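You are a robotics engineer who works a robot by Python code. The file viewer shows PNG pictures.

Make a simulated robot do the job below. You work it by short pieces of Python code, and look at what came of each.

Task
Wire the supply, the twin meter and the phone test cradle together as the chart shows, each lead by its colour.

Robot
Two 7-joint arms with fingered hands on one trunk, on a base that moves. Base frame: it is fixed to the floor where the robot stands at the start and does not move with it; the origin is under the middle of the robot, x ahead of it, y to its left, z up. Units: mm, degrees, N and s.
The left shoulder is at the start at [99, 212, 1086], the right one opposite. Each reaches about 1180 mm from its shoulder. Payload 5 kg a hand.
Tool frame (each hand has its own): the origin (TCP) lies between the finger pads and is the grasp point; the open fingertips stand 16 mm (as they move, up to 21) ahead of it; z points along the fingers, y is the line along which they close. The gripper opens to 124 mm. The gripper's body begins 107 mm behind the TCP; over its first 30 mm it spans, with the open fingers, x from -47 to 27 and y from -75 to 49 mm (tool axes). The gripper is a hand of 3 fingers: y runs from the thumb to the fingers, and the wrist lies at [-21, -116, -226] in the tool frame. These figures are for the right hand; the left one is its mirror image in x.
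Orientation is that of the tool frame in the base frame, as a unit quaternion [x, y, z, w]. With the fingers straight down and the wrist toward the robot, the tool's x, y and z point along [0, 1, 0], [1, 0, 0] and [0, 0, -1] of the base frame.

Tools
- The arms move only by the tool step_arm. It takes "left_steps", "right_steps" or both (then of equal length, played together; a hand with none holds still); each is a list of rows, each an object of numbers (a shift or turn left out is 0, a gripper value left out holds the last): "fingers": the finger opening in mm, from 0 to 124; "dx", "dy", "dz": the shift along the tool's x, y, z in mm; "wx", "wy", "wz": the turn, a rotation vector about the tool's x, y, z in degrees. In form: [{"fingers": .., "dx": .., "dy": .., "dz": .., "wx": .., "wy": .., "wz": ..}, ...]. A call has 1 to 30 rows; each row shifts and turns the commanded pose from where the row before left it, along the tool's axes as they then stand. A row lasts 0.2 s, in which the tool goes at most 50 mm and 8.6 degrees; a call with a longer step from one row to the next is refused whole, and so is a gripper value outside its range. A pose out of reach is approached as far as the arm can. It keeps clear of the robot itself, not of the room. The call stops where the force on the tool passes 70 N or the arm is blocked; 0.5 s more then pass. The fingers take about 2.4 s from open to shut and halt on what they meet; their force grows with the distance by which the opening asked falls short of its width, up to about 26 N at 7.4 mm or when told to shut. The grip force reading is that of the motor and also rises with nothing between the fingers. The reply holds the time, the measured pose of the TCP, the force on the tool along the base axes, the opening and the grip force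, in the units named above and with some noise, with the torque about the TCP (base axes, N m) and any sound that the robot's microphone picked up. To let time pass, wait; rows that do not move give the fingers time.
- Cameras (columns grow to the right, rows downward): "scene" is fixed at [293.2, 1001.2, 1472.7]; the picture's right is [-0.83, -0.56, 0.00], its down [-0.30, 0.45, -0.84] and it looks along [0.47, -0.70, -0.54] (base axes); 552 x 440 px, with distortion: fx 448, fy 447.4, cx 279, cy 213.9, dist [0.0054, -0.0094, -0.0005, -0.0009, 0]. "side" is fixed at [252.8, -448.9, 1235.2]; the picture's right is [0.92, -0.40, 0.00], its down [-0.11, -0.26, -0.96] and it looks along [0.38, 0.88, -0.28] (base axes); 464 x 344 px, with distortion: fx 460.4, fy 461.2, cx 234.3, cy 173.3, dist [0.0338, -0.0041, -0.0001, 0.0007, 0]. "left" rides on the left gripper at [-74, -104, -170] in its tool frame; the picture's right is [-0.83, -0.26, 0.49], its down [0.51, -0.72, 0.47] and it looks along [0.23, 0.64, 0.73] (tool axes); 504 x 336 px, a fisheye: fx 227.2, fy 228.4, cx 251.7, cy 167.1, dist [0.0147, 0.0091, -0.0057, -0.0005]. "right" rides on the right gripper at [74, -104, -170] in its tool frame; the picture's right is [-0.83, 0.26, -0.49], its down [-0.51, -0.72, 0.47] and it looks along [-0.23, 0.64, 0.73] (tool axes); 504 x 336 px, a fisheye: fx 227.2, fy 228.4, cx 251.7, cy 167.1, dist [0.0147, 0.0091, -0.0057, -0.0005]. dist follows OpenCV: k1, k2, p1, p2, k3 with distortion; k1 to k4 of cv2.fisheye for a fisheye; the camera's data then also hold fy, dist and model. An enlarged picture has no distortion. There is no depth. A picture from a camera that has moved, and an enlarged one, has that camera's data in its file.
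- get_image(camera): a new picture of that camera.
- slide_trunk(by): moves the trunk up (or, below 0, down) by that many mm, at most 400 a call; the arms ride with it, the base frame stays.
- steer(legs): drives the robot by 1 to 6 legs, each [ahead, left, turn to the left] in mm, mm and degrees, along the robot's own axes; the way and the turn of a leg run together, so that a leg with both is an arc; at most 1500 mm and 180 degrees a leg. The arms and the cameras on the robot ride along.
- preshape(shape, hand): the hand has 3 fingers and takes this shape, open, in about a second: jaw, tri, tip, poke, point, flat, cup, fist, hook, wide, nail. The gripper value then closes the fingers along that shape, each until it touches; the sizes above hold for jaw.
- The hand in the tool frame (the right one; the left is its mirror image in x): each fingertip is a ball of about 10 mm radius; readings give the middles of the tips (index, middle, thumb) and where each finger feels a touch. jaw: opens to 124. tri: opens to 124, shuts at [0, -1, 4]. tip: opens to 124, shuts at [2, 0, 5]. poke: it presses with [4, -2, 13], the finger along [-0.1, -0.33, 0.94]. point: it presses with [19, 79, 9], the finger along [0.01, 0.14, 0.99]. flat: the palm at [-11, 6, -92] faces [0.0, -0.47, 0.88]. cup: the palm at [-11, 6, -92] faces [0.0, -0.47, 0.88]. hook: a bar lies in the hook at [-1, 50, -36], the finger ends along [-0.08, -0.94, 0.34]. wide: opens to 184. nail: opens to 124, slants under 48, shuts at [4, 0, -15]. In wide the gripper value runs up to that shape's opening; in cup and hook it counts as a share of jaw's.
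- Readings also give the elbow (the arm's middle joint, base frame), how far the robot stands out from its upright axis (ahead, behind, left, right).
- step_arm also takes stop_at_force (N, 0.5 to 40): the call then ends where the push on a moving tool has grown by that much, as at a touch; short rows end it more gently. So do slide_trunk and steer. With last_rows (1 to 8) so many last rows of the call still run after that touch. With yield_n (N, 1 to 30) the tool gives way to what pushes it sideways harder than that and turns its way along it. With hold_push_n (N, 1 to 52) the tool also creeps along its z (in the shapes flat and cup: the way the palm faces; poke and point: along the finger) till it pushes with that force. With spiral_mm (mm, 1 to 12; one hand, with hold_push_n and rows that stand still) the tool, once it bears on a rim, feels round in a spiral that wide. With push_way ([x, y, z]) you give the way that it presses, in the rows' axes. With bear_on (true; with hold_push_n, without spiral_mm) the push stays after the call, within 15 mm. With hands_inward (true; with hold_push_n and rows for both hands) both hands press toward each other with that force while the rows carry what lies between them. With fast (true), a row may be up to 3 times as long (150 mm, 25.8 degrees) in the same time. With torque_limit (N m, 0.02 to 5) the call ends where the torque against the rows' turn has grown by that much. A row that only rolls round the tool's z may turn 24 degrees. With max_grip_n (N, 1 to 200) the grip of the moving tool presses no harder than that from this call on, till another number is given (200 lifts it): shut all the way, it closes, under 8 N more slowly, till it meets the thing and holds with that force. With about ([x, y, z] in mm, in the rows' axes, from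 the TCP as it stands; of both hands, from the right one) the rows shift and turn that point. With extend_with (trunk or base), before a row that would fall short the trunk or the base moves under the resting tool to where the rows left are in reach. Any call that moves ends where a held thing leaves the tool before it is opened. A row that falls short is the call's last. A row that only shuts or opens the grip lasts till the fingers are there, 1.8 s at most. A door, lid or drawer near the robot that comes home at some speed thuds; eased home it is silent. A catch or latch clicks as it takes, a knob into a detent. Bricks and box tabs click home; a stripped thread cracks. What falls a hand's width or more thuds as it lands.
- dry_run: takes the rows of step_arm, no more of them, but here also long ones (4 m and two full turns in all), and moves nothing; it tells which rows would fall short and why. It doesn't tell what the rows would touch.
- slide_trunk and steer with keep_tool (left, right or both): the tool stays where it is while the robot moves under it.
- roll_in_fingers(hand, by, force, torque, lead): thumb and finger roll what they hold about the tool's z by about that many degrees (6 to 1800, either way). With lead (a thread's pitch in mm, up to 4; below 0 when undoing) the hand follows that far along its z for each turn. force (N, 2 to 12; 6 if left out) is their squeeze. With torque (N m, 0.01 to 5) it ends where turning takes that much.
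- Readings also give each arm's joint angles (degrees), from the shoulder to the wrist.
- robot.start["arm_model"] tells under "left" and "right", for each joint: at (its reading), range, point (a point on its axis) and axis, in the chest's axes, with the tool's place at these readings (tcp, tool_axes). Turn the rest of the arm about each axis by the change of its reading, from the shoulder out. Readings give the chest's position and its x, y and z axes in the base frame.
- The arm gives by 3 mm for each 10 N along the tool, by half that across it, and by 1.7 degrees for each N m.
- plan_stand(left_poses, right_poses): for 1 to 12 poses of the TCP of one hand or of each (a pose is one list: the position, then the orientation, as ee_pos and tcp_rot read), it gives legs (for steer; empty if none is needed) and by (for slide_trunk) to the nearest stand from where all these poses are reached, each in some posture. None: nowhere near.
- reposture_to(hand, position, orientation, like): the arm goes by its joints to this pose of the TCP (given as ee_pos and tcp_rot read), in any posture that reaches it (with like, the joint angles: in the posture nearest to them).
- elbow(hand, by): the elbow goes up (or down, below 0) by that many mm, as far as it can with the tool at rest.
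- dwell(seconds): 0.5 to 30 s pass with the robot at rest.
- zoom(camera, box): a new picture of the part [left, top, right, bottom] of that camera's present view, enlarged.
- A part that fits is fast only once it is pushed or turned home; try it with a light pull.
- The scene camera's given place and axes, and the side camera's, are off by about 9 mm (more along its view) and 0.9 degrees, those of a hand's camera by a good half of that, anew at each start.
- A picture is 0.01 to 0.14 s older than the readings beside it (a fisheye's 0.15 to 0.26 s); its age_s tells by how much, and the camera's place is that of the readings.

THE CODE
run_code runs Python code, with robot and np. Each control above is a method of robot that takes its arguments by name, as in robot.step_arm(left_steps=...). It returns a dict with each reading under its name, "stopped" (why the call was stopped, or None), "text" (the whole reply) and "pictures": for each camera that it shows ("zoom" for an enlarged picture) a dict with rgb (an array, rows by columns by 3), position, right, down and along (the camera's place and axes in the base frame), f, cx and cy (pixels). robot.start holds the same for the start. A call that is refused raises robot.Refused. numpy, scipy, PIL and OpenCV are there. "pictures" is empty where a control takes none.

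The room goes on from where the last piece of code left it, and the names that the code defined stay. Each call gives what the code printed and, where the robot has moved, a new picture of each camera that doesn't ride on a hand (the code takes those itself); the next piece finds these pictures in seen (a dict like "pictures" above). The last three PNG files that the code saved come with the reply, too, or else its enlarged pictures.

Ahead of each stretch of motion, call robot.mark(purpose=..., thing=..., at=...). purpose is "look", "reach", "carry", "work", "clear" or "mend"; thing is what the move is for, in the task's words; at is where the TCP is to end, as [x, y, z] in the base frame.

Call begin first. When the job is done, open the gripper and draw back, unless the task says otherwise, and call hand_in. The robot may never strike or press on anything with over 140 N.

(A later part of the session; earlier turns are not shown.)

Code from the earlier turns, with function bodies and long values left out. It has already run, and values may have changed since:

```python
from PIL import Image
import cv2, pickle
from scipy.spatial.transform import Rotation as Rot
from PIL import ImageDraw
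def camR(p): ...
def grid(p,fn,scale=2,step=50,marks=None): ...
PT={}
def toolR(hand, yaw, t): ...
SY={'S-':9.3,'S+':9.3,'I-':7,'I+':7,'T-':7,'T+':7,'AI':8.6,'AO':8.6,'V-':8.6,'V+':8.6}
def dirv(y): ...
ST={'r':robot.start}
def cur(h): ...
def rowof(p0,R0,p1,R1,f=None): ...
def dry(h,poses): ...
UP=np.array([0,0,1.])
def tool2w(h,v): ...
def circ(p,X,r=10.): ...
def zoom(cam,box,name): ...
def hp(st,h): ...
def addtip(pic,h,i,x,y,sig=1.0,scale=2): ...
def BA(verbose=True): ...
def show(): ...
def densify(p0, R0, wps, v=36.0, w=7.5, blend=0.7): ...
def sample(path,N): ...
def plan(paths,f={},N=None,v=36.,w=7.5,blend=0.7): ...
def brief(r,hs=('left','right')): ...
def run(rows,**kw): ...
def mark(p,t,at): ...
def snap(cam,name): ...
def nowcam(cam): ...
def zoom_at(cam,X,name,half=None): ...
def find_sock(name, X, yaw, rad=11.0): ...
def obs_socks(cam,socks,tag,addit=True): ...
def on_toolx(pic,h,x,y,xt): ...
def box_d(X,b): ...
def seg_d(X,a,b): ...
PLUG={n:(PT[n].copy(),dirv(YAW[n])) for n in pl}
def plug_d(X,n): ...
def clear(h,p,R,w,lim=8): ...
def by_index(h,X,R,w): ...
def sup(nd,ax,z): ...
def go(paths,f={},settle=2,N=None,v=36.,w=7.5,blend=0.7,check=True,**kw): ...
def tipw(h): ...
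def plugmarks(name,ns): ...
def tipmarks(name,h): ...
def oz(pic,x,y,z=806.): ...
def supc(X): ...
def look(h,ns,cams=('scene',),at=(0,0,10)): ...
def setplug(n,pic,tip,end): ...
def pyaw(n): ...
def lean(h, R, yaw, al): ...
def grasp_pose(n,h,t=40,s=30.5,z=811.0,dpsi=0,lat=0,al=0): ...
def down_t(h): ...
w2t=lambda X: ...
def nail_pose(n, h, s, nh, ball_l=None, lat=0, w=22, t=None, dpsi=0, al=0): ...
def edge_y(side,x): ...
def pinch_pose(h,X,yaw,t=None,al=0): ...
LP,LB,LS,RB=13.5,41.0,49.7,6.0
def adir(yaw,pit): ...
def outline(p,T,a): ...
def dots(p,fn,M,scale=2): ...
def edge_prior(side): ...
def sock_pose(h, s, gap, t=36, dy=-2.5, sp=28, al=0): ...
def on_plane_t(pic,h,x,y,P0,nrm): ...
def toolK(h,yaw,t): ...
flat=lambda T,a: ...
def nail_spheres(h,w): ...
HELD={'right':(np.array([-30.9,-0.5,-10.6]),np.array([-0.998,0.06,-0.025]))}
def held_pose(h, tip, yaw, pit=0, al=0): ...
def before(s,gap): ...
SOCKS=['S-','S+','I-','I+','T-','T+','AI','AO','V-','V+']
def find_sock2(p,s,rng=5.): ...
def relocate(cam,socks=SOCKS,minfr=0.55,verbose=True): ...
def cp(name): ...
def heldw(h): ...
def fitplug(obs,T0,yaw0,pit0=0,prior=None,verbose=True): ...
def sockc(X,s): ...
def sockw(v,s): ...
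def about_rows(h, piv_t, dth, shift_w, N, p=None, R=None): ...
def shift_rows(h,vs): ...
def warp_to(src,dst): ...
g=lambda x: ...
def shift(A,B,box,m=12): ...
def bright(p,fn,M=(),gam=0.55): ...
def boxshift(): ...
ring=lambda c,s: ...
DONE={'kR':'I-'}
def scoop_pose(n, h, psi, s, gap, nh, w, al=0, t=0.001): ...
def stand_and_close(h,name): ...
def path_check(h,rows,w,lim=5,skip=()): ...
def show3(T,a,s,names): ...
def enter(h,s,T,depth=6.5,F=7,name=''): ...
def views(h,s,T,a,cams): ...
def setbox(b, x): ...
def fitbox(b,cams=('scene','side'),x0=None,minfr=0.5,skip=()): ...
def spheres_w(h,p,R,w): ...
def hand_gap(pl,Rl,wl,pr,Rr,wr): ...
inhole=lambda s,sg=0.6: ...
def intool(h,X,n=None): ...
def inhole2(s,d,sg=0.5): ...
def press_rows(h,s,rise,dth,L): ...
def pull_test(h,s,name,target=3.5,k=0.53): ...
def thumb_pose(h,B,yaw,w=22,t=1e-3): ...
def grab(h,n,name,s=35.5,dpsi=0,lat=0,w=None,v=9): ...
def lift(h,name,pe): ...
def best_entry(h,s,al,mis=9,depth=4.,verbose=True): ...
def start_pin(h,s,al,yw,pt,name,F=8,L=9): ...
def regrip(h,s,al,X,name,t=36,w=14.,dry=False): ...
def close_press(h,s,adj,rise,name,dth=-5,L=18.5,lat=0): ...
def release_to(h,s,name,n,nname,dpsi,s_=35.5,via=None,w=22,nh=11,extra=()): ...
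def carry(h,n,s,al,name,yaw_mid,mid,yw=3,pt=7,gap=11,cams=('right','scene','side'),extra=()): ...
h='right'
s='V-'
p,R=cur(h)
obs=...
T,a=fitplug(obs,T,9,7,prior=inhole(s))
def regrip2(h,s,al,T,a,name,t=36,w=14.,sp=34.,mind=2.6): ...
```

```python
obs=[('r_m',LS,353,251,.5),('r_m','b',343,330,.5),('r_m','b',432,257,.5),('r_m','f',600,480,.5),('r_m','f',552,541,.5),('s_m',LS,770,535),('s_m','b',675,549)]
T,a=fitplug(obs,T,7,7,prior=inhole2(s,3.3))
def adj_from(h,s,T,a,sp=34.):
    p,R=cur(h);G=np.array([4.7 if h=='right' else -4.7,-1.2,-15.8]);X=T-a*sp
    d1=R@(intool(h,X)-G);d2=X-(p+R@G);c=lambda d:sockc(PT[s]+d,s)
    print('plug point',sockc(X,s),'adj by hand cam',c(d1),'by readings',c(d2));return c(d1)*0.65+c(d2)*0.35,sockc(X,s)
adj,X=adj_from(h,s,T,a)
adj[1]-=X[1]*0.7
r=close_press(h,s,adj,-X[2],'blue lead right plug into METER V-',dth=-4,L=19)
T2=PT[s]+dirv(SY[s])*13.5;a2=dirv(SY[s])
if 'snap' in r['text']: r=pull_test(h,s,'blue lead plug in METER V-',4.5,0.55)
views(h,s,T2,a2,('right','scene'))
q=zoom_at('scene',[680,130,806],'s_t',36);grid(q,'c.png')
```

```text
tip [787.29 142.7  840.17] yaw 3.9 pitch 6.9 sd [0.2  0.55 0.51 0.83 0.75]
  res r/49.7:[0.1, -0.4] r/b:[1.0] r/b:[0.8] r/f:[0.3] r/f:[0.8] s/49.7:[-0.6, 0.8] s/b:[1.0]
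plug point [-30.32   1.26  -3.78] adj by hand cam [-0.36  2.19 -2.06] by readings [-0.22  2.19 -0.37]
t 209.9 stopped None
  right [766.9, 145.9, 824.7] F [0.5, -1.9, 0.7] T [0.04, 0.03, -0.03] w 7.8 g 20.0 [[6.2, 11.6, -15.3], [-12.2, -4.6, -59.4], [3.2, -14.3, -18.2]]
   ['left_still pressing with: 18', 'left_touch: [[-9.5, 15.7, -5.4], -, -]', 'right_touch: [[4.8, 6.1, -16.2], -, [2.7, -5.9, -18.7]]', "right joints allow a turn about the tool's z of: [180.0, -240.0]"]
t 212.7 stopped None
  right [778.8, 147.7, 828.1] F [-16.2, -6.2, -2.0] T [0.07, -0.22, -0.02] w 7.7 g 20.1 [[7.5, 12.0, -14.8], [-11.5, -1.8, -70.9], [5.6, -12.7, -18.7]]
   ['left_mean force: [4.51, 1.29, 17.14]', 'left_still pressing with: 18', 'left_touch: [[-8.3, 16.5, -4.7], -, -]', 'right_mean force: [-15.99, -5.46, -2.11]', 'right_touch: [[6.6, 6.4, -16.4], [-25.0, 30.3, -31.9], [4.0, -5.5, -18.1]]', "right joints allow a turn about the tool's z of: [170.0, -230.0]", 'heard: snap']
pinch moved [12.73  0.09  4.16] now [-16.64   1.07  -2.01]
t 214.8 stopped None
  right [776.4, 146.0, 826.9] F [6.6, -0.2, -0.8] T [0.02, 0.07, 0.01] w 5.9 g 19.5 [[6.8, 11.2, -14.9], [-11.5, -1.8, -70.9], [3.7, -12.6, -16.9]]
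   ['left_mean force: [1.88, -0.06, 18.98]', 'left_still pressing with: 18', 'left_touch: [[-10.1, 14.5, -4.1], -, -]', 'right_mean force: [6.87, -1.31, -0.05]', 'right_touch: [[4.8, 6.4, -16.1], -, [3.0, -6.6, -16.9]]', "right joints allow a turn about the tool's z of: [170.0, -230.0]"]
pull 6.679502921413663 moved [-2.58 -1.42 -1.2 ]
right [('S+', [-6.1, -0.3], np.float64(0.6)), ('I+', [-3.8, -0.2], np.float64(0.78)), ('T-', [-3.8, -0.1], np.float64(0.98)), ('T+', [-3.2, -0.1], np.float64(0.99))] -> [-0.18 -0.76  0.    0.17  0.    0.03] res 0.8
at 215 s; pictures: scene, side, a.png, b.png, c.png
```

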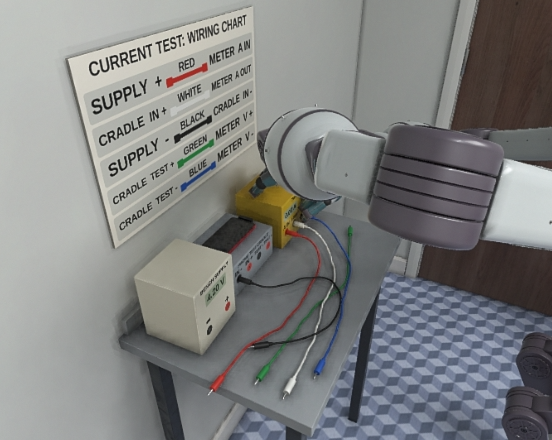

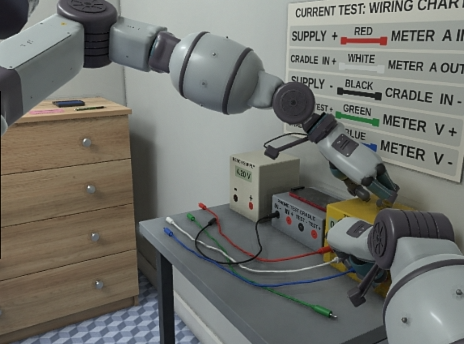

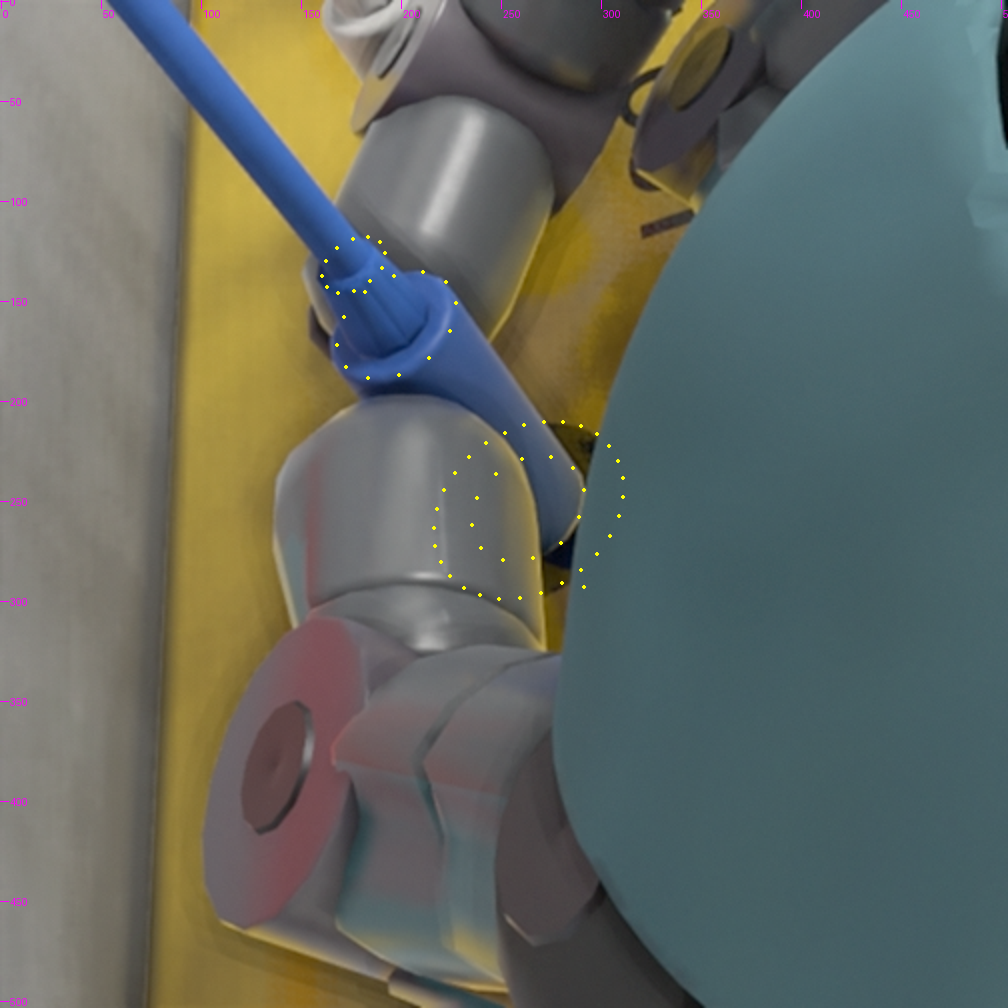

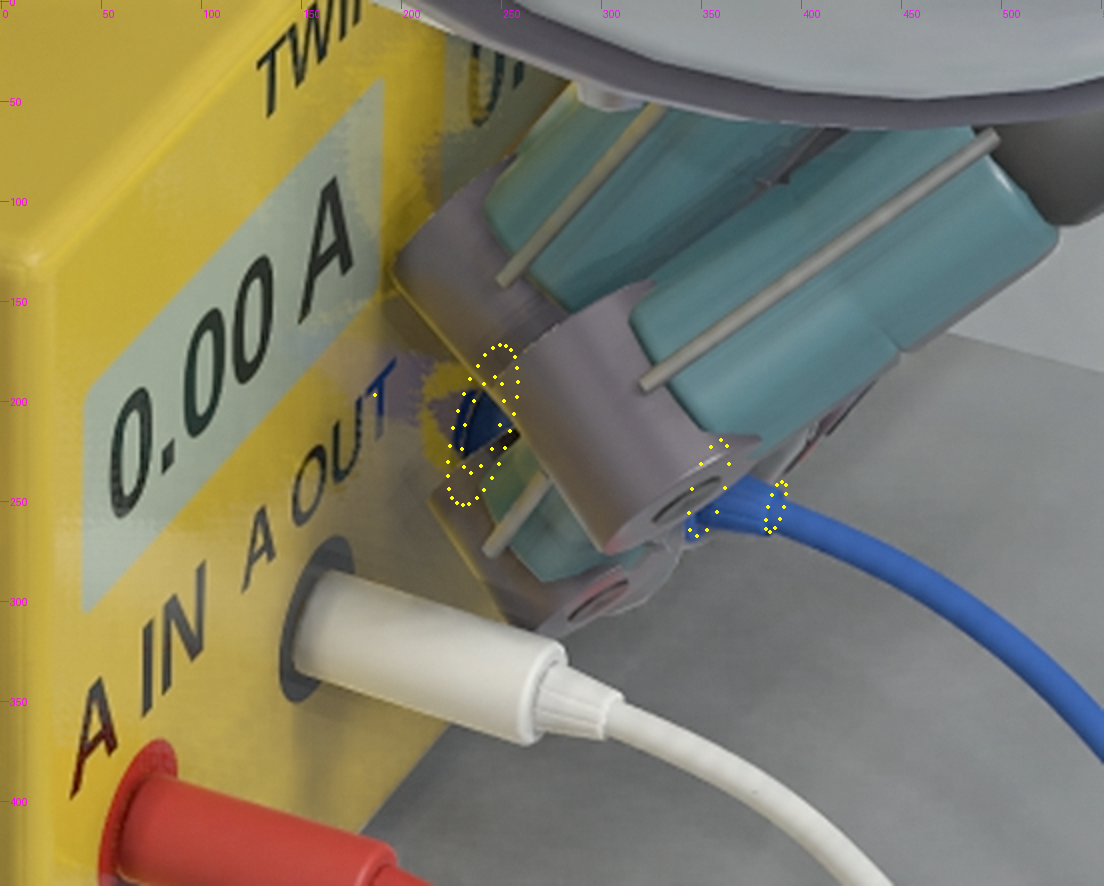

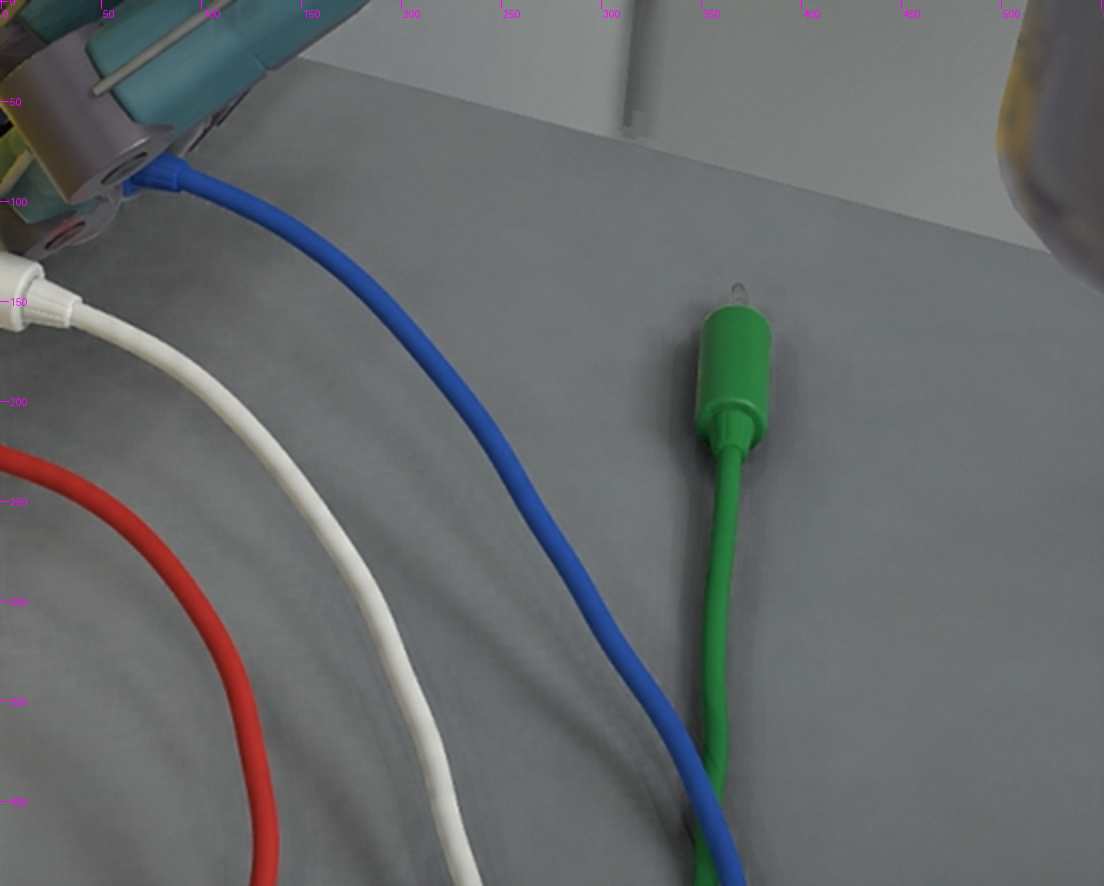

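```python
DONE['bR']='V-';PLUG['bR']=(T2,a2)
setplug('gR','s_t',(739,285),(729,453))
r=release_to(h,s,'blue lead plug in METER V-','gR','green lead right plug',1)
relocate('right',socks=['T-','T+','V+','I+'])
look(h,['gR'],at=(0,0,0))
```

```text
gR [675.07  70.16 806.  ] len 50.0 yaw -65.7
t 217.4 stopped None
  right [776.9, 146.4, 827.1] F [-0.1, -0.6, 0.2] T [0.04, 0.01, 0.0] w 15.5 g 0.1 [[4.9, 18.4, -15.0], [-12.2, -3.2, -68.0], [3.7, -17.1, -15.8]]
   ['left_mean force: [1.7, 1.22, 17.39]', 'left_still pressing with: 18', 'left_touch: [[-9.5, 15.9, -3.5], -, -]', 'right_mean force: [0.22, -0.65, -0.11]', "right joints allow a turn about the tool's z of: [170.0, -230.0]"]
  row 0 [775. 145. 831.] [(0.6, 'tb', 'bR')]
t 221.3 stopped None
  right [659.0, 99.4, 809.2] F [1.0, 0.1, -0.1] T [-0.01, -0.03, 0.01] w 21.4 g 0.2 [[5.0, 21.4, -15.0], [-12.0, -5.4, -57.0], [1.8, -22.2, -15.8]]
   ['left_mean force: [2.63, 0.88, 18.19]', 'left_still pressing with: 18', 'left_touch: [[-9.2, 16.4, -5.6], -, -]', 'right_mean force: [-0.1, 0.08, -0.01]', "right joints allow a turn about the tool's z of: [110.0, -170.0]"]
right [('T-', [0.4, -0.8], np.float64(1.0)), ('T+', [0.4, -0.8], np.float64(1.0)), ('I+', [0.6, -0.8], np.float64(1.0))] -> [ 0.21 -0.21 -0.06  0.03  0.07  0.02] res 0.4
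at 221 s; pictures: scene, side, a.png, b.png
```

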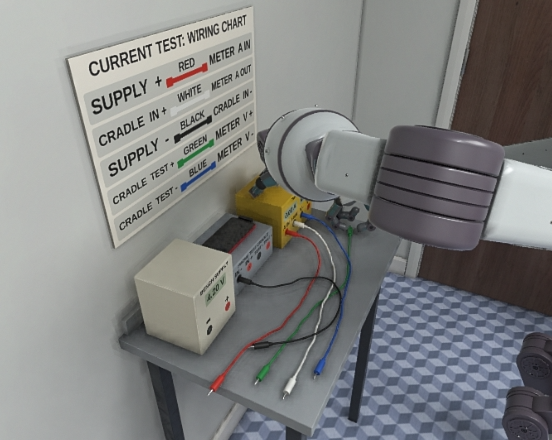

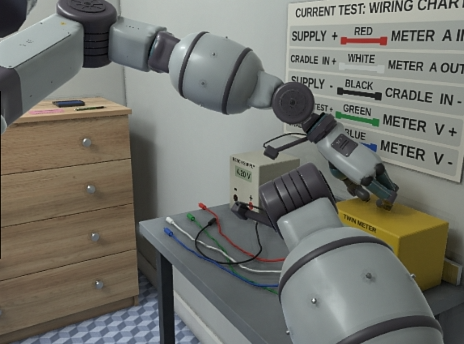

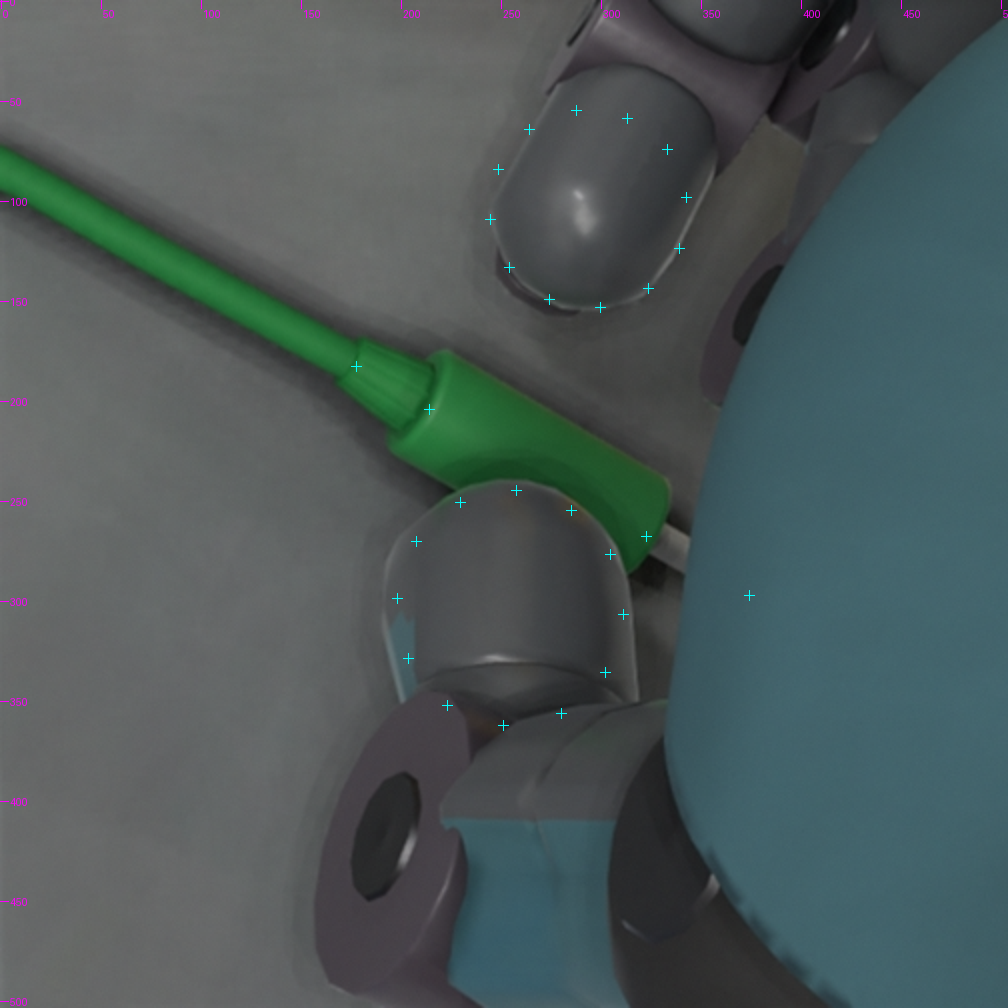

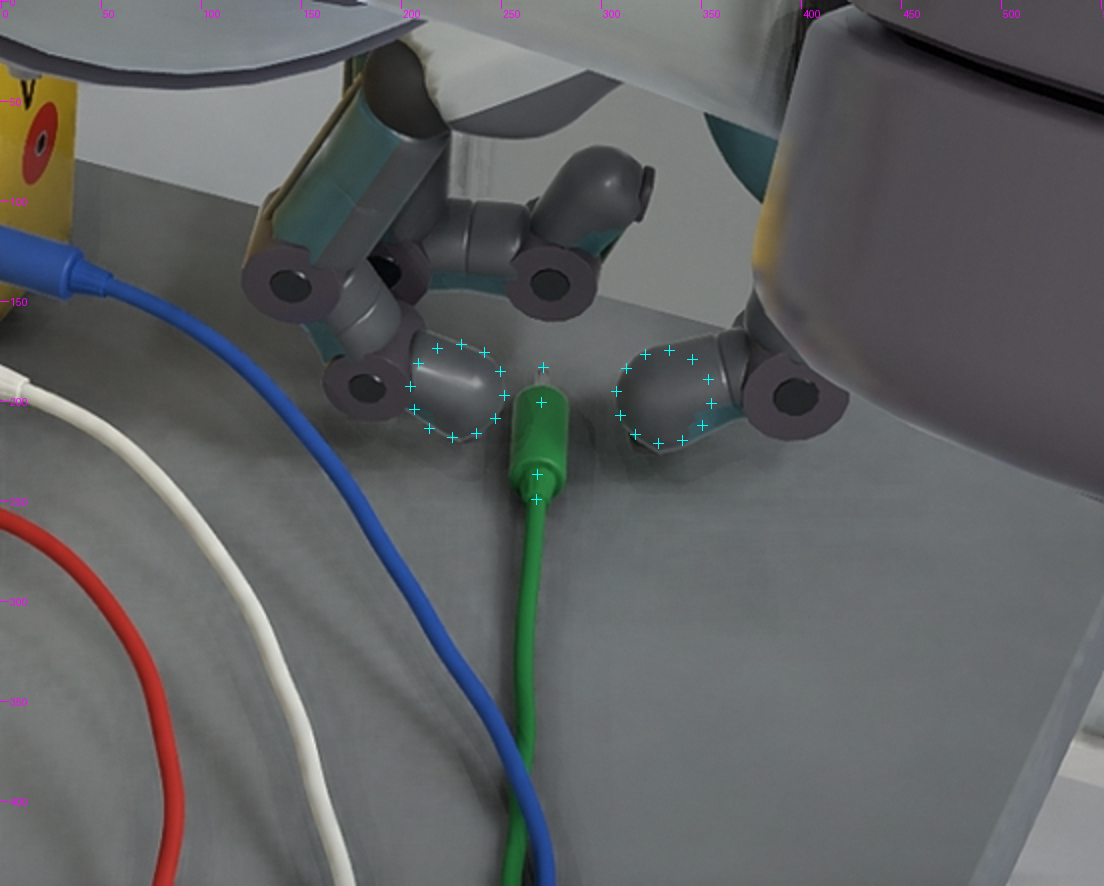

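```python
def topmap(fn='a.png',z=804,box=(185,200,425,425),xr=(470,830),yr=(20,700),k=1.5,cam='scene'):
    q=zoom(cam,list(box),'s_all');c=cp('s_all')
    Y,X=np.meshgrid(np.arange(yr[1],yr[0],-1/k),np.arange(xr[1],xr[0],-1/k));W=np.stack([X,Y,np.full_like(X,z)],-1)
    cc=(W-c['position'])@camR(c).T
    im=cv2.remap(np.asarray(q['rgb']),(c['f']*cc[...,0]/cc[...,2]+c['cx']).astype('f4'),(c['f']*cc[...,1]/cc[...,2]+c['cy']).astype('f4'),cv2.INTER_CUBIC)
    im=Image.fromarray(im);d=ImageDraw.Draw(im)
    for x in range(500,xr[1],50): d.line([(0,(xr[1]-x)*k),(8,(xr[1]-x)*k)],fill=(255,0,255));d.text((10,(xr[1]-x)*k-5),str(x),fill=(255,0,255))
    for y in range(50,yr[1],50):
        d.text(((yr[1]-y)*k-8,im.size[1]-12),str(y),fill=(255,0,255))
        for x in range(500,xr[1],50): u,v=(yr[1]-y)*k,(xr[1]-x)*k;d.ellipse([u-1,v-1,u+1,v+1],fill=(255,0,255))
    for s_ in SOCKS: u,v=(yr[1]-PT[s_][1])*k,(xr[1]-PT[s_][0])*k;d.ellipse([u-3,v-3,u+3,v+3],outline=(0,255,255));d.text((u-8,v-16),s_,fill=(0,255,255))
    im.save(fn)
topmap()
q=zoom('scene',[195,320,345,425],'s_L');grid(q,'b.png')
```

```text
at 221 s; pictures: a.png, b.png
```

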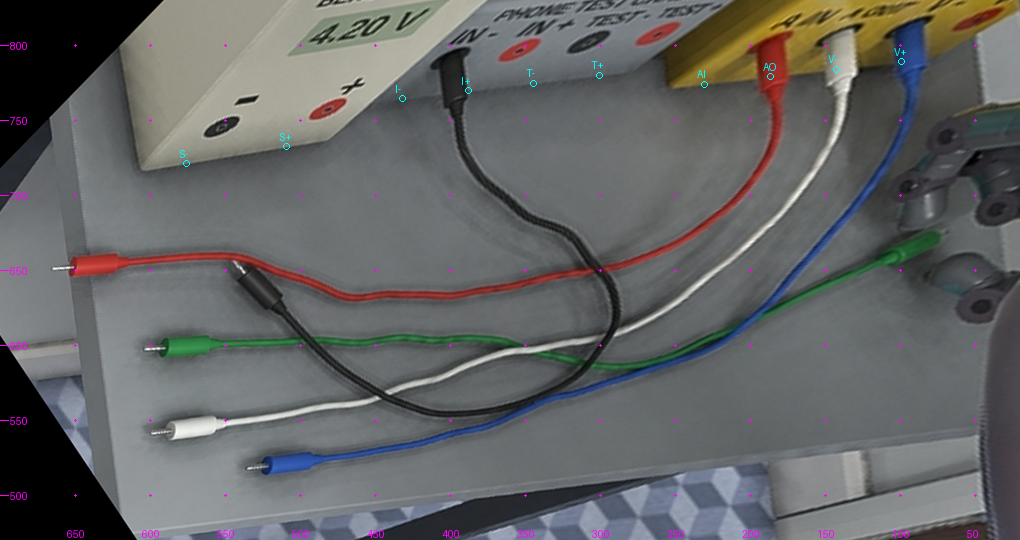

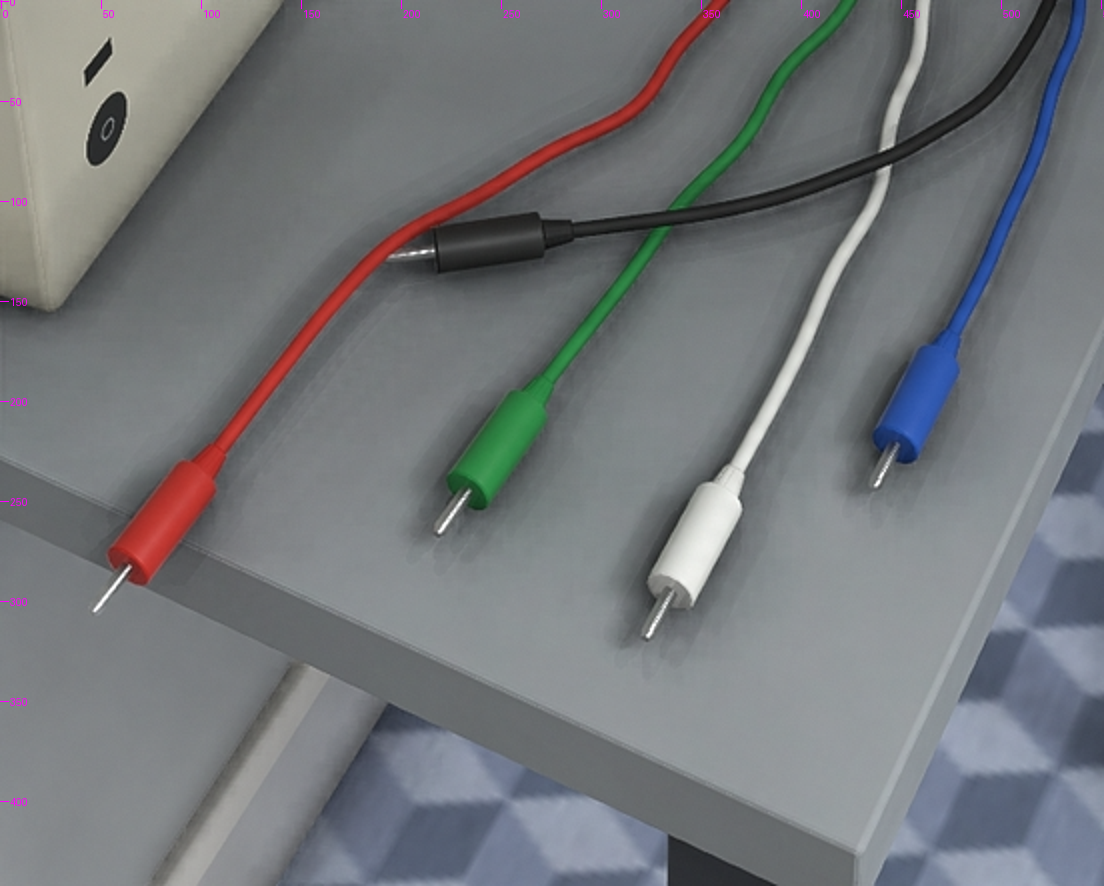

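```python
h='right'
obs=[('r_t',LS,350,362),('r_t','b',388,446),('r_t','b',448,350),('r_t','f',670,487),('r_t','e',560,417),('r_t','e',430,474),('r_t','p',680,533),('r_t','p',670,564),('s_t',0,543,366,.5),('s_t',LS,536,499,.5)]
T,a=fitplug(obs,PLUG['gR'][0],-66,0,prior=flat);PLUG['gR']=(T,a)
print(intool(h,T-a*35,'r_t'),cur(h)[1].T@(T-a*35-cur(h)[0]))
setplug('gL','s_L',(437,535),(548,380));setplug('wL','s_L',(646,640),(735,470));setplug('bL','s_L',(874,489),(952,337));setplug('kL','s_L',(383,256),(572,230));setplug('rL','s_L',(94,611),(216,450))
r=grab(h,'gR','green lead right plug',35.5,3)
look(h,['gR'],at=(0,0,-5),cams=())
for dpsi in (-12,-6,0,6,12,18):
    pg,Rg=nail_pose('gL','left',35.5,-2.5,w=20,dpsi=dpsi);print(dpsi,[c for c in clear('left',pg,Rg,20,5) if c[2] not in('table','gL')])
```

```text
tip [675.15  71.25 805.95] yaw -65.5 pitch 0.2 sd [0.27 0.24 0.26 0.48 0.45]
  res r/49.7:[0.1, -0.3] r/b:[1.4] r/b:[1.5] r/f:[0.8] r/e:[0.6] r/e:[0.7] r/p:[-1.2] r/p:[-1.1] s/0:[-0.5, 2.0] s/49.7:[-0.6, 1.3]
[2.87 2.73 3.77] [2.67 3.06 3.36]
gL [596.24 605.81 806.  ] len 50.9 yaw 93.9
wL [540.08 601.54 806.  ] len 50.6 yaw 98.3
bL [516.98 537.48 806.  ] len 49.8 yaw 97.0
kL [656.78 546.97 806.  ] len 49.2 yaw 43.7
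rL [649.94 666.1  806.  ] len 49.9 yaw 95.5
t 222.3 stopped None
  right [663.3, 101.0, 797.5] F [0.4, -0.3, -0.3] T [0.0, 0.03, 0.0] w 21.4 g 0.0 [[5.0, 21.4, -15.0], [-12.0, -5.4, -57.0], [1.8, -22.2, -15.8]]
   ['left_still pressing with: 18', 'left_touch: [[-9.3, 16.1, -4.9], -, -]', "right joints allow a turn about the tool's z of: [110.0, -160.0]"]
t 223.6 stopped None
  right [663.4, 100.3, 795.1] F [0.6, 0.0, 3.4] T [0.04, -0.02, -0.01] w 22.3 g 0.0 [[5.0, 21.4, -15.0], [-12.0, -5.4, -57.0], [1.8, -22.2, -15.8]]
   ['left_mean force: [3.21, 0.74, 18.24]', 'left_still pressing with: 18', 'left_touch: [[-9.1, 15.4, -5.1], -, -]', 'right_mean force: [-0.06, 0.37, 1.66]', 'right_touch: [[10.3, 14.8, -4.6], -, [-1.5, -16.8, -4.7]]', "right joints allow a turn about the tool's z of: [110.0, -150.0]"]
  stand z 795.1
t 224.5 stopped None
  right [663.5, 100.4, 795.3] F [0.7, 0.1, 3.4] T [0.04, 0.01, -0.03] w 8.1 g 3.9 [[6.6, 13.3, -15.0], [-12.0, -5.4, -57.0], [2.1, -16.1, -16.9]]
   ['left_mean force: [3.07, 0.07, 18.4]', 'left_still pressing with: 18', 'left_touch: [[-8.8, 14.2, -3.3], -, -]', 'right_mean force: [0.8, 0.2, 3.08]', 'right_touch: [[8.9, 6.4, -8.3], -, [1.7, -8.1, -10.3]]', "right joints allow a turn about the tool's z of: [110.0, -150.0]"]
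-12 [(-1.3, 'tip', 'wL')]
-6 [(-2.1, 'tip', 'wL')]
0 [(-2.5, 'tip', 'wL')]
6 [(-2.7, 'tip', 'wL')]
12 [(-2.4, 'tip', 'wL')]
18 [(-0.2, 'tip', 'wL')]
at 225 s; pictures: scene, side, a.png
```

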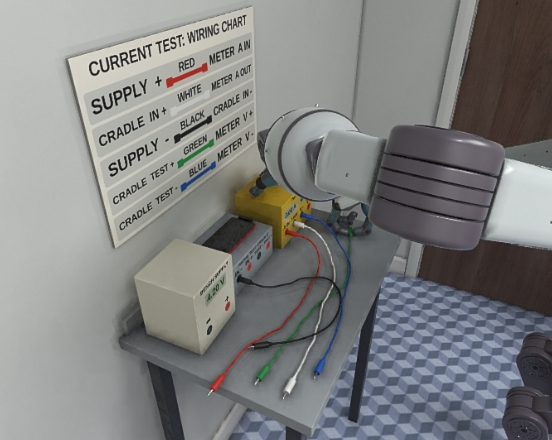

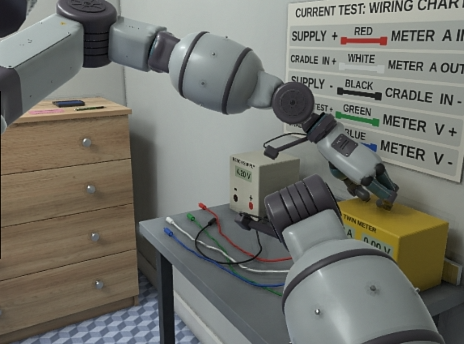

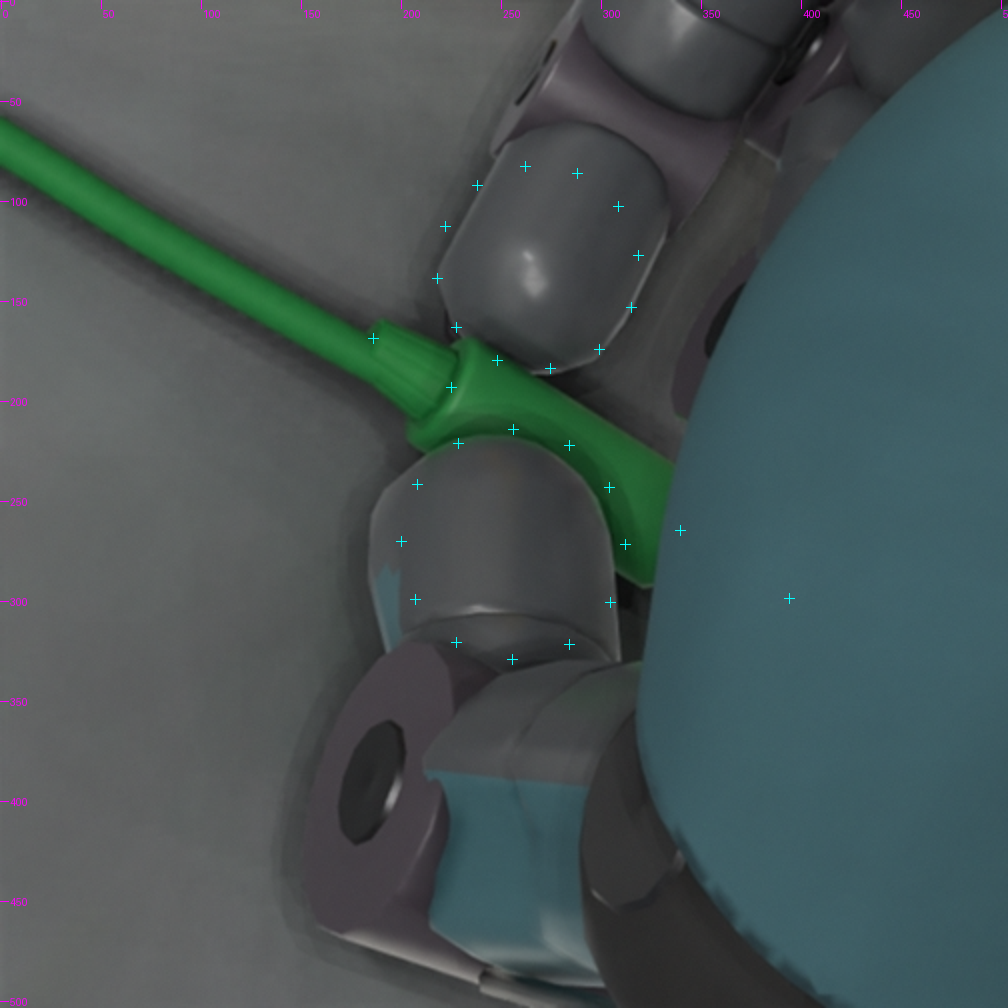

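```python
h='left';p0,R0=cur(h)
ph,Rh=nail_pose('gL',h,35.5,11,w=19,dpsi=-5,lat=3.5)
rv=Rot.from_matrix(R0.T@Rh).as_rotvec()
wpsL=[(p0+[-6,4,28],R0,16),(np.array([735,335,965.]),R0@Rot.from_rotvec(rv*0.35).as_matrix(),45),(ph+[8,-25,50],Rh,45),(ph,Rh,16)]
rows=plan({h:wpsL},v=45);print(len(rows['left_steps']),robot.dry_run(**rows)['text']);path_check(h,rows,20,15)
HELD['left']=(np.array([30.8,0.8,-12.5]),np.array([0.995,0.06,-0.03]))
pe,Re=held_pose(h,before('T+',-3.3),SY['T+']-2,8,16);print(clear(h,pe,Re,5,6))
Rt=lean(h,toolR(h,SY['T+'],32),SY['T+'],16);pf=before('T+',20.5)-Rt@np.array([-4.7,-1.2,-15.8]);print(clear(h,pf,Rt,14,6))
rows=plan({h:[(ph,Rh),(pe,Re),(pf,Rt)]},v=100,w=15,blend=0);print(len(rows['left_steps']),robot.dry_run(**rows)['text'])
```

```text
19 every row is in reach
left fingertips at the last pose, as now bent (base frame): [[625.0, 572.0, 817.0], [601.0, 590.0, 860.0], [583.0, 575.0, 819.0]]
  row 0 [861. 216. 933.] [(6.9, 'ib', 'meter'), (7.1, 'inail', 'meter'), (7.4, 'tb', 'meter'), (7.7, 'tnail', 'meter'), (9.7, 'imid', 'meter'), (10.7, 'dip', 'meter'), (10.8, 'tmid', 'meter'), (13.2, 'tip', 'meter')]
  row 17 [603. 572. 814.] [(8.6, 'tnail', 'gL'), (11.9, 'tb', 'gL')]
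  row 18 [602. 575. 809.] [(5.2, 'tnail', 'gL'), (8.0, 'tb', 'gL'), (11.4, 'tip', 'wL'), (12.2, 'inail', 'gL'), (12.8, 'ib', 'gL')]
[(1.0, 'wrist', 'supply'), (1.5, 'mpip', 'meter'), (5.2, 'mdip', 'cradle'), (5.5, 'mpip', 'cradle')]
[(0.6, 'mpip', 'meter'), (5.2, 'mpip', 'cradle'), (5.7, 'mdip', 'cradle')]
14 every row is in reach
left fingertips at the last pose, as now bent (base frame): [[765.0, 279.0, 834.0], [753.0, 314.0, 872.0], [760.0, 320.0, 826.0]]
at 225 s; pictures: scene, side
```

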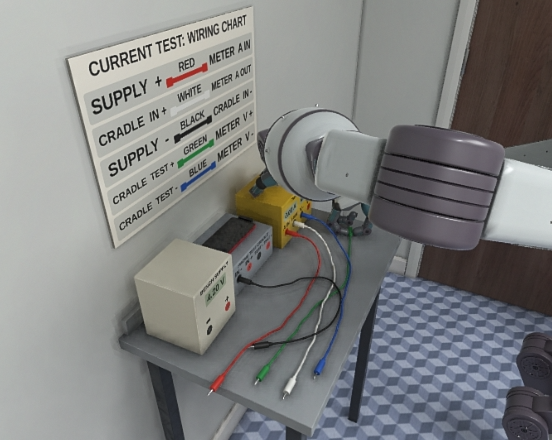

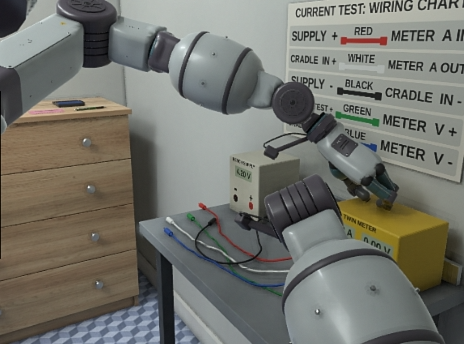

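```python
rows=plan({'left':wpsL},f={'left':{5:19.5}},v=45)['left_steps']
mark('reach','green lead left plug',ph)
r=run({'left_steps':rows[:3],'right_steps':shift_rows('right',[UP*6,UP*7,UP*3])})
if not r['stopped']:
    rest=rows[3:]+[{'dx':0.0}]*3
    r=run({'left_steps':rest,'right_steps':[{'fingers':0.0}]+[{'dx':0.0}]*(len(rest)-1)},max_grip_n=12)
relocate('left',socks=['S-','S+','I+','T-','T+'])
look('left',['gL','wL','kL'],at=(0,0,0))
q=zoom_at('right',tool2w('right',(0,0,-5)),'r_t',50);grid(q,'c.png')
```

```text
t 226.4 stopped None
  left [842.5, 234.5, 945.4] F [-0.5, 0.7, 0.4] T [0.0, 0.02, 0.01] w 22.4 g 0.1 [[-4.6, 21.1, -13.4], [13.8, -4.5, -56.7], [-2.7, -21.8, -15.9]]
  right [661.4, 101.6, 809.6] F [0.8, -0.2, -0.2] T [-0.02, 0.01, 0.0] w 5.3 g 5.2 [[6.3, 12.0, -14.1], [-11.7, -4.3, -67.9], [2.9, -13.4, -15.7]]
   ['right_touch: [[5.9, 2.8, -11.8], -, [3.3, -5.7, -13.0]]', "left joints allow a turn about the tool's z of: [160.0, -20.0]", "right joints allow a turn about the tool's z of: [110.0, -160.0]"]
t 231.3 stopped None
  left [604.4, 578.4, 803.1] F [-0.4, -1.1, 0.3] T [-0.01, 0.01, -0.04] w 19.4 g 0.1 [[-5.2, 19.7, -14.5], [13.8, -4.5, -56.7], [-3.2, -20.5, -16.2]]
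  right [661.4, 101.4, 809.2] F [0.0, 0.7, 0.3] T [0.0, -0.02, -0.02] w 3.7 g 12.3 [[5.2, 11.4, -14.1], [-12.9, -2.6, -71.5], [3.9, -13.6, -16.9]]
   ['left_mean force: [-0.05, 0.14, 0.11]', 'right_mean force: [-0.19, -0.07, -0.22]', 'right_touch: [[4.5, 4.5, -10.7], -, [4.4, -5.7, -12.8]]', "left joints allow a turn about the tool's z of: [190.0, -10.0]", "right joints allow a turn about the tool's z of: [110.0, -220.0]"]
left [('S+', [1.3, -0.8], np.float64(1.0)), ('I+', [1.4, -1.0], np.float64(1.0)), ('T-', [1.3, -1.1], np.float64(1.0))] -> [ 0.36 -0.68 -0.25  0.14  0.07 -0.03] res 0.2
at 231 s; pictures: scene, side, a.png, b.png, c.png
```

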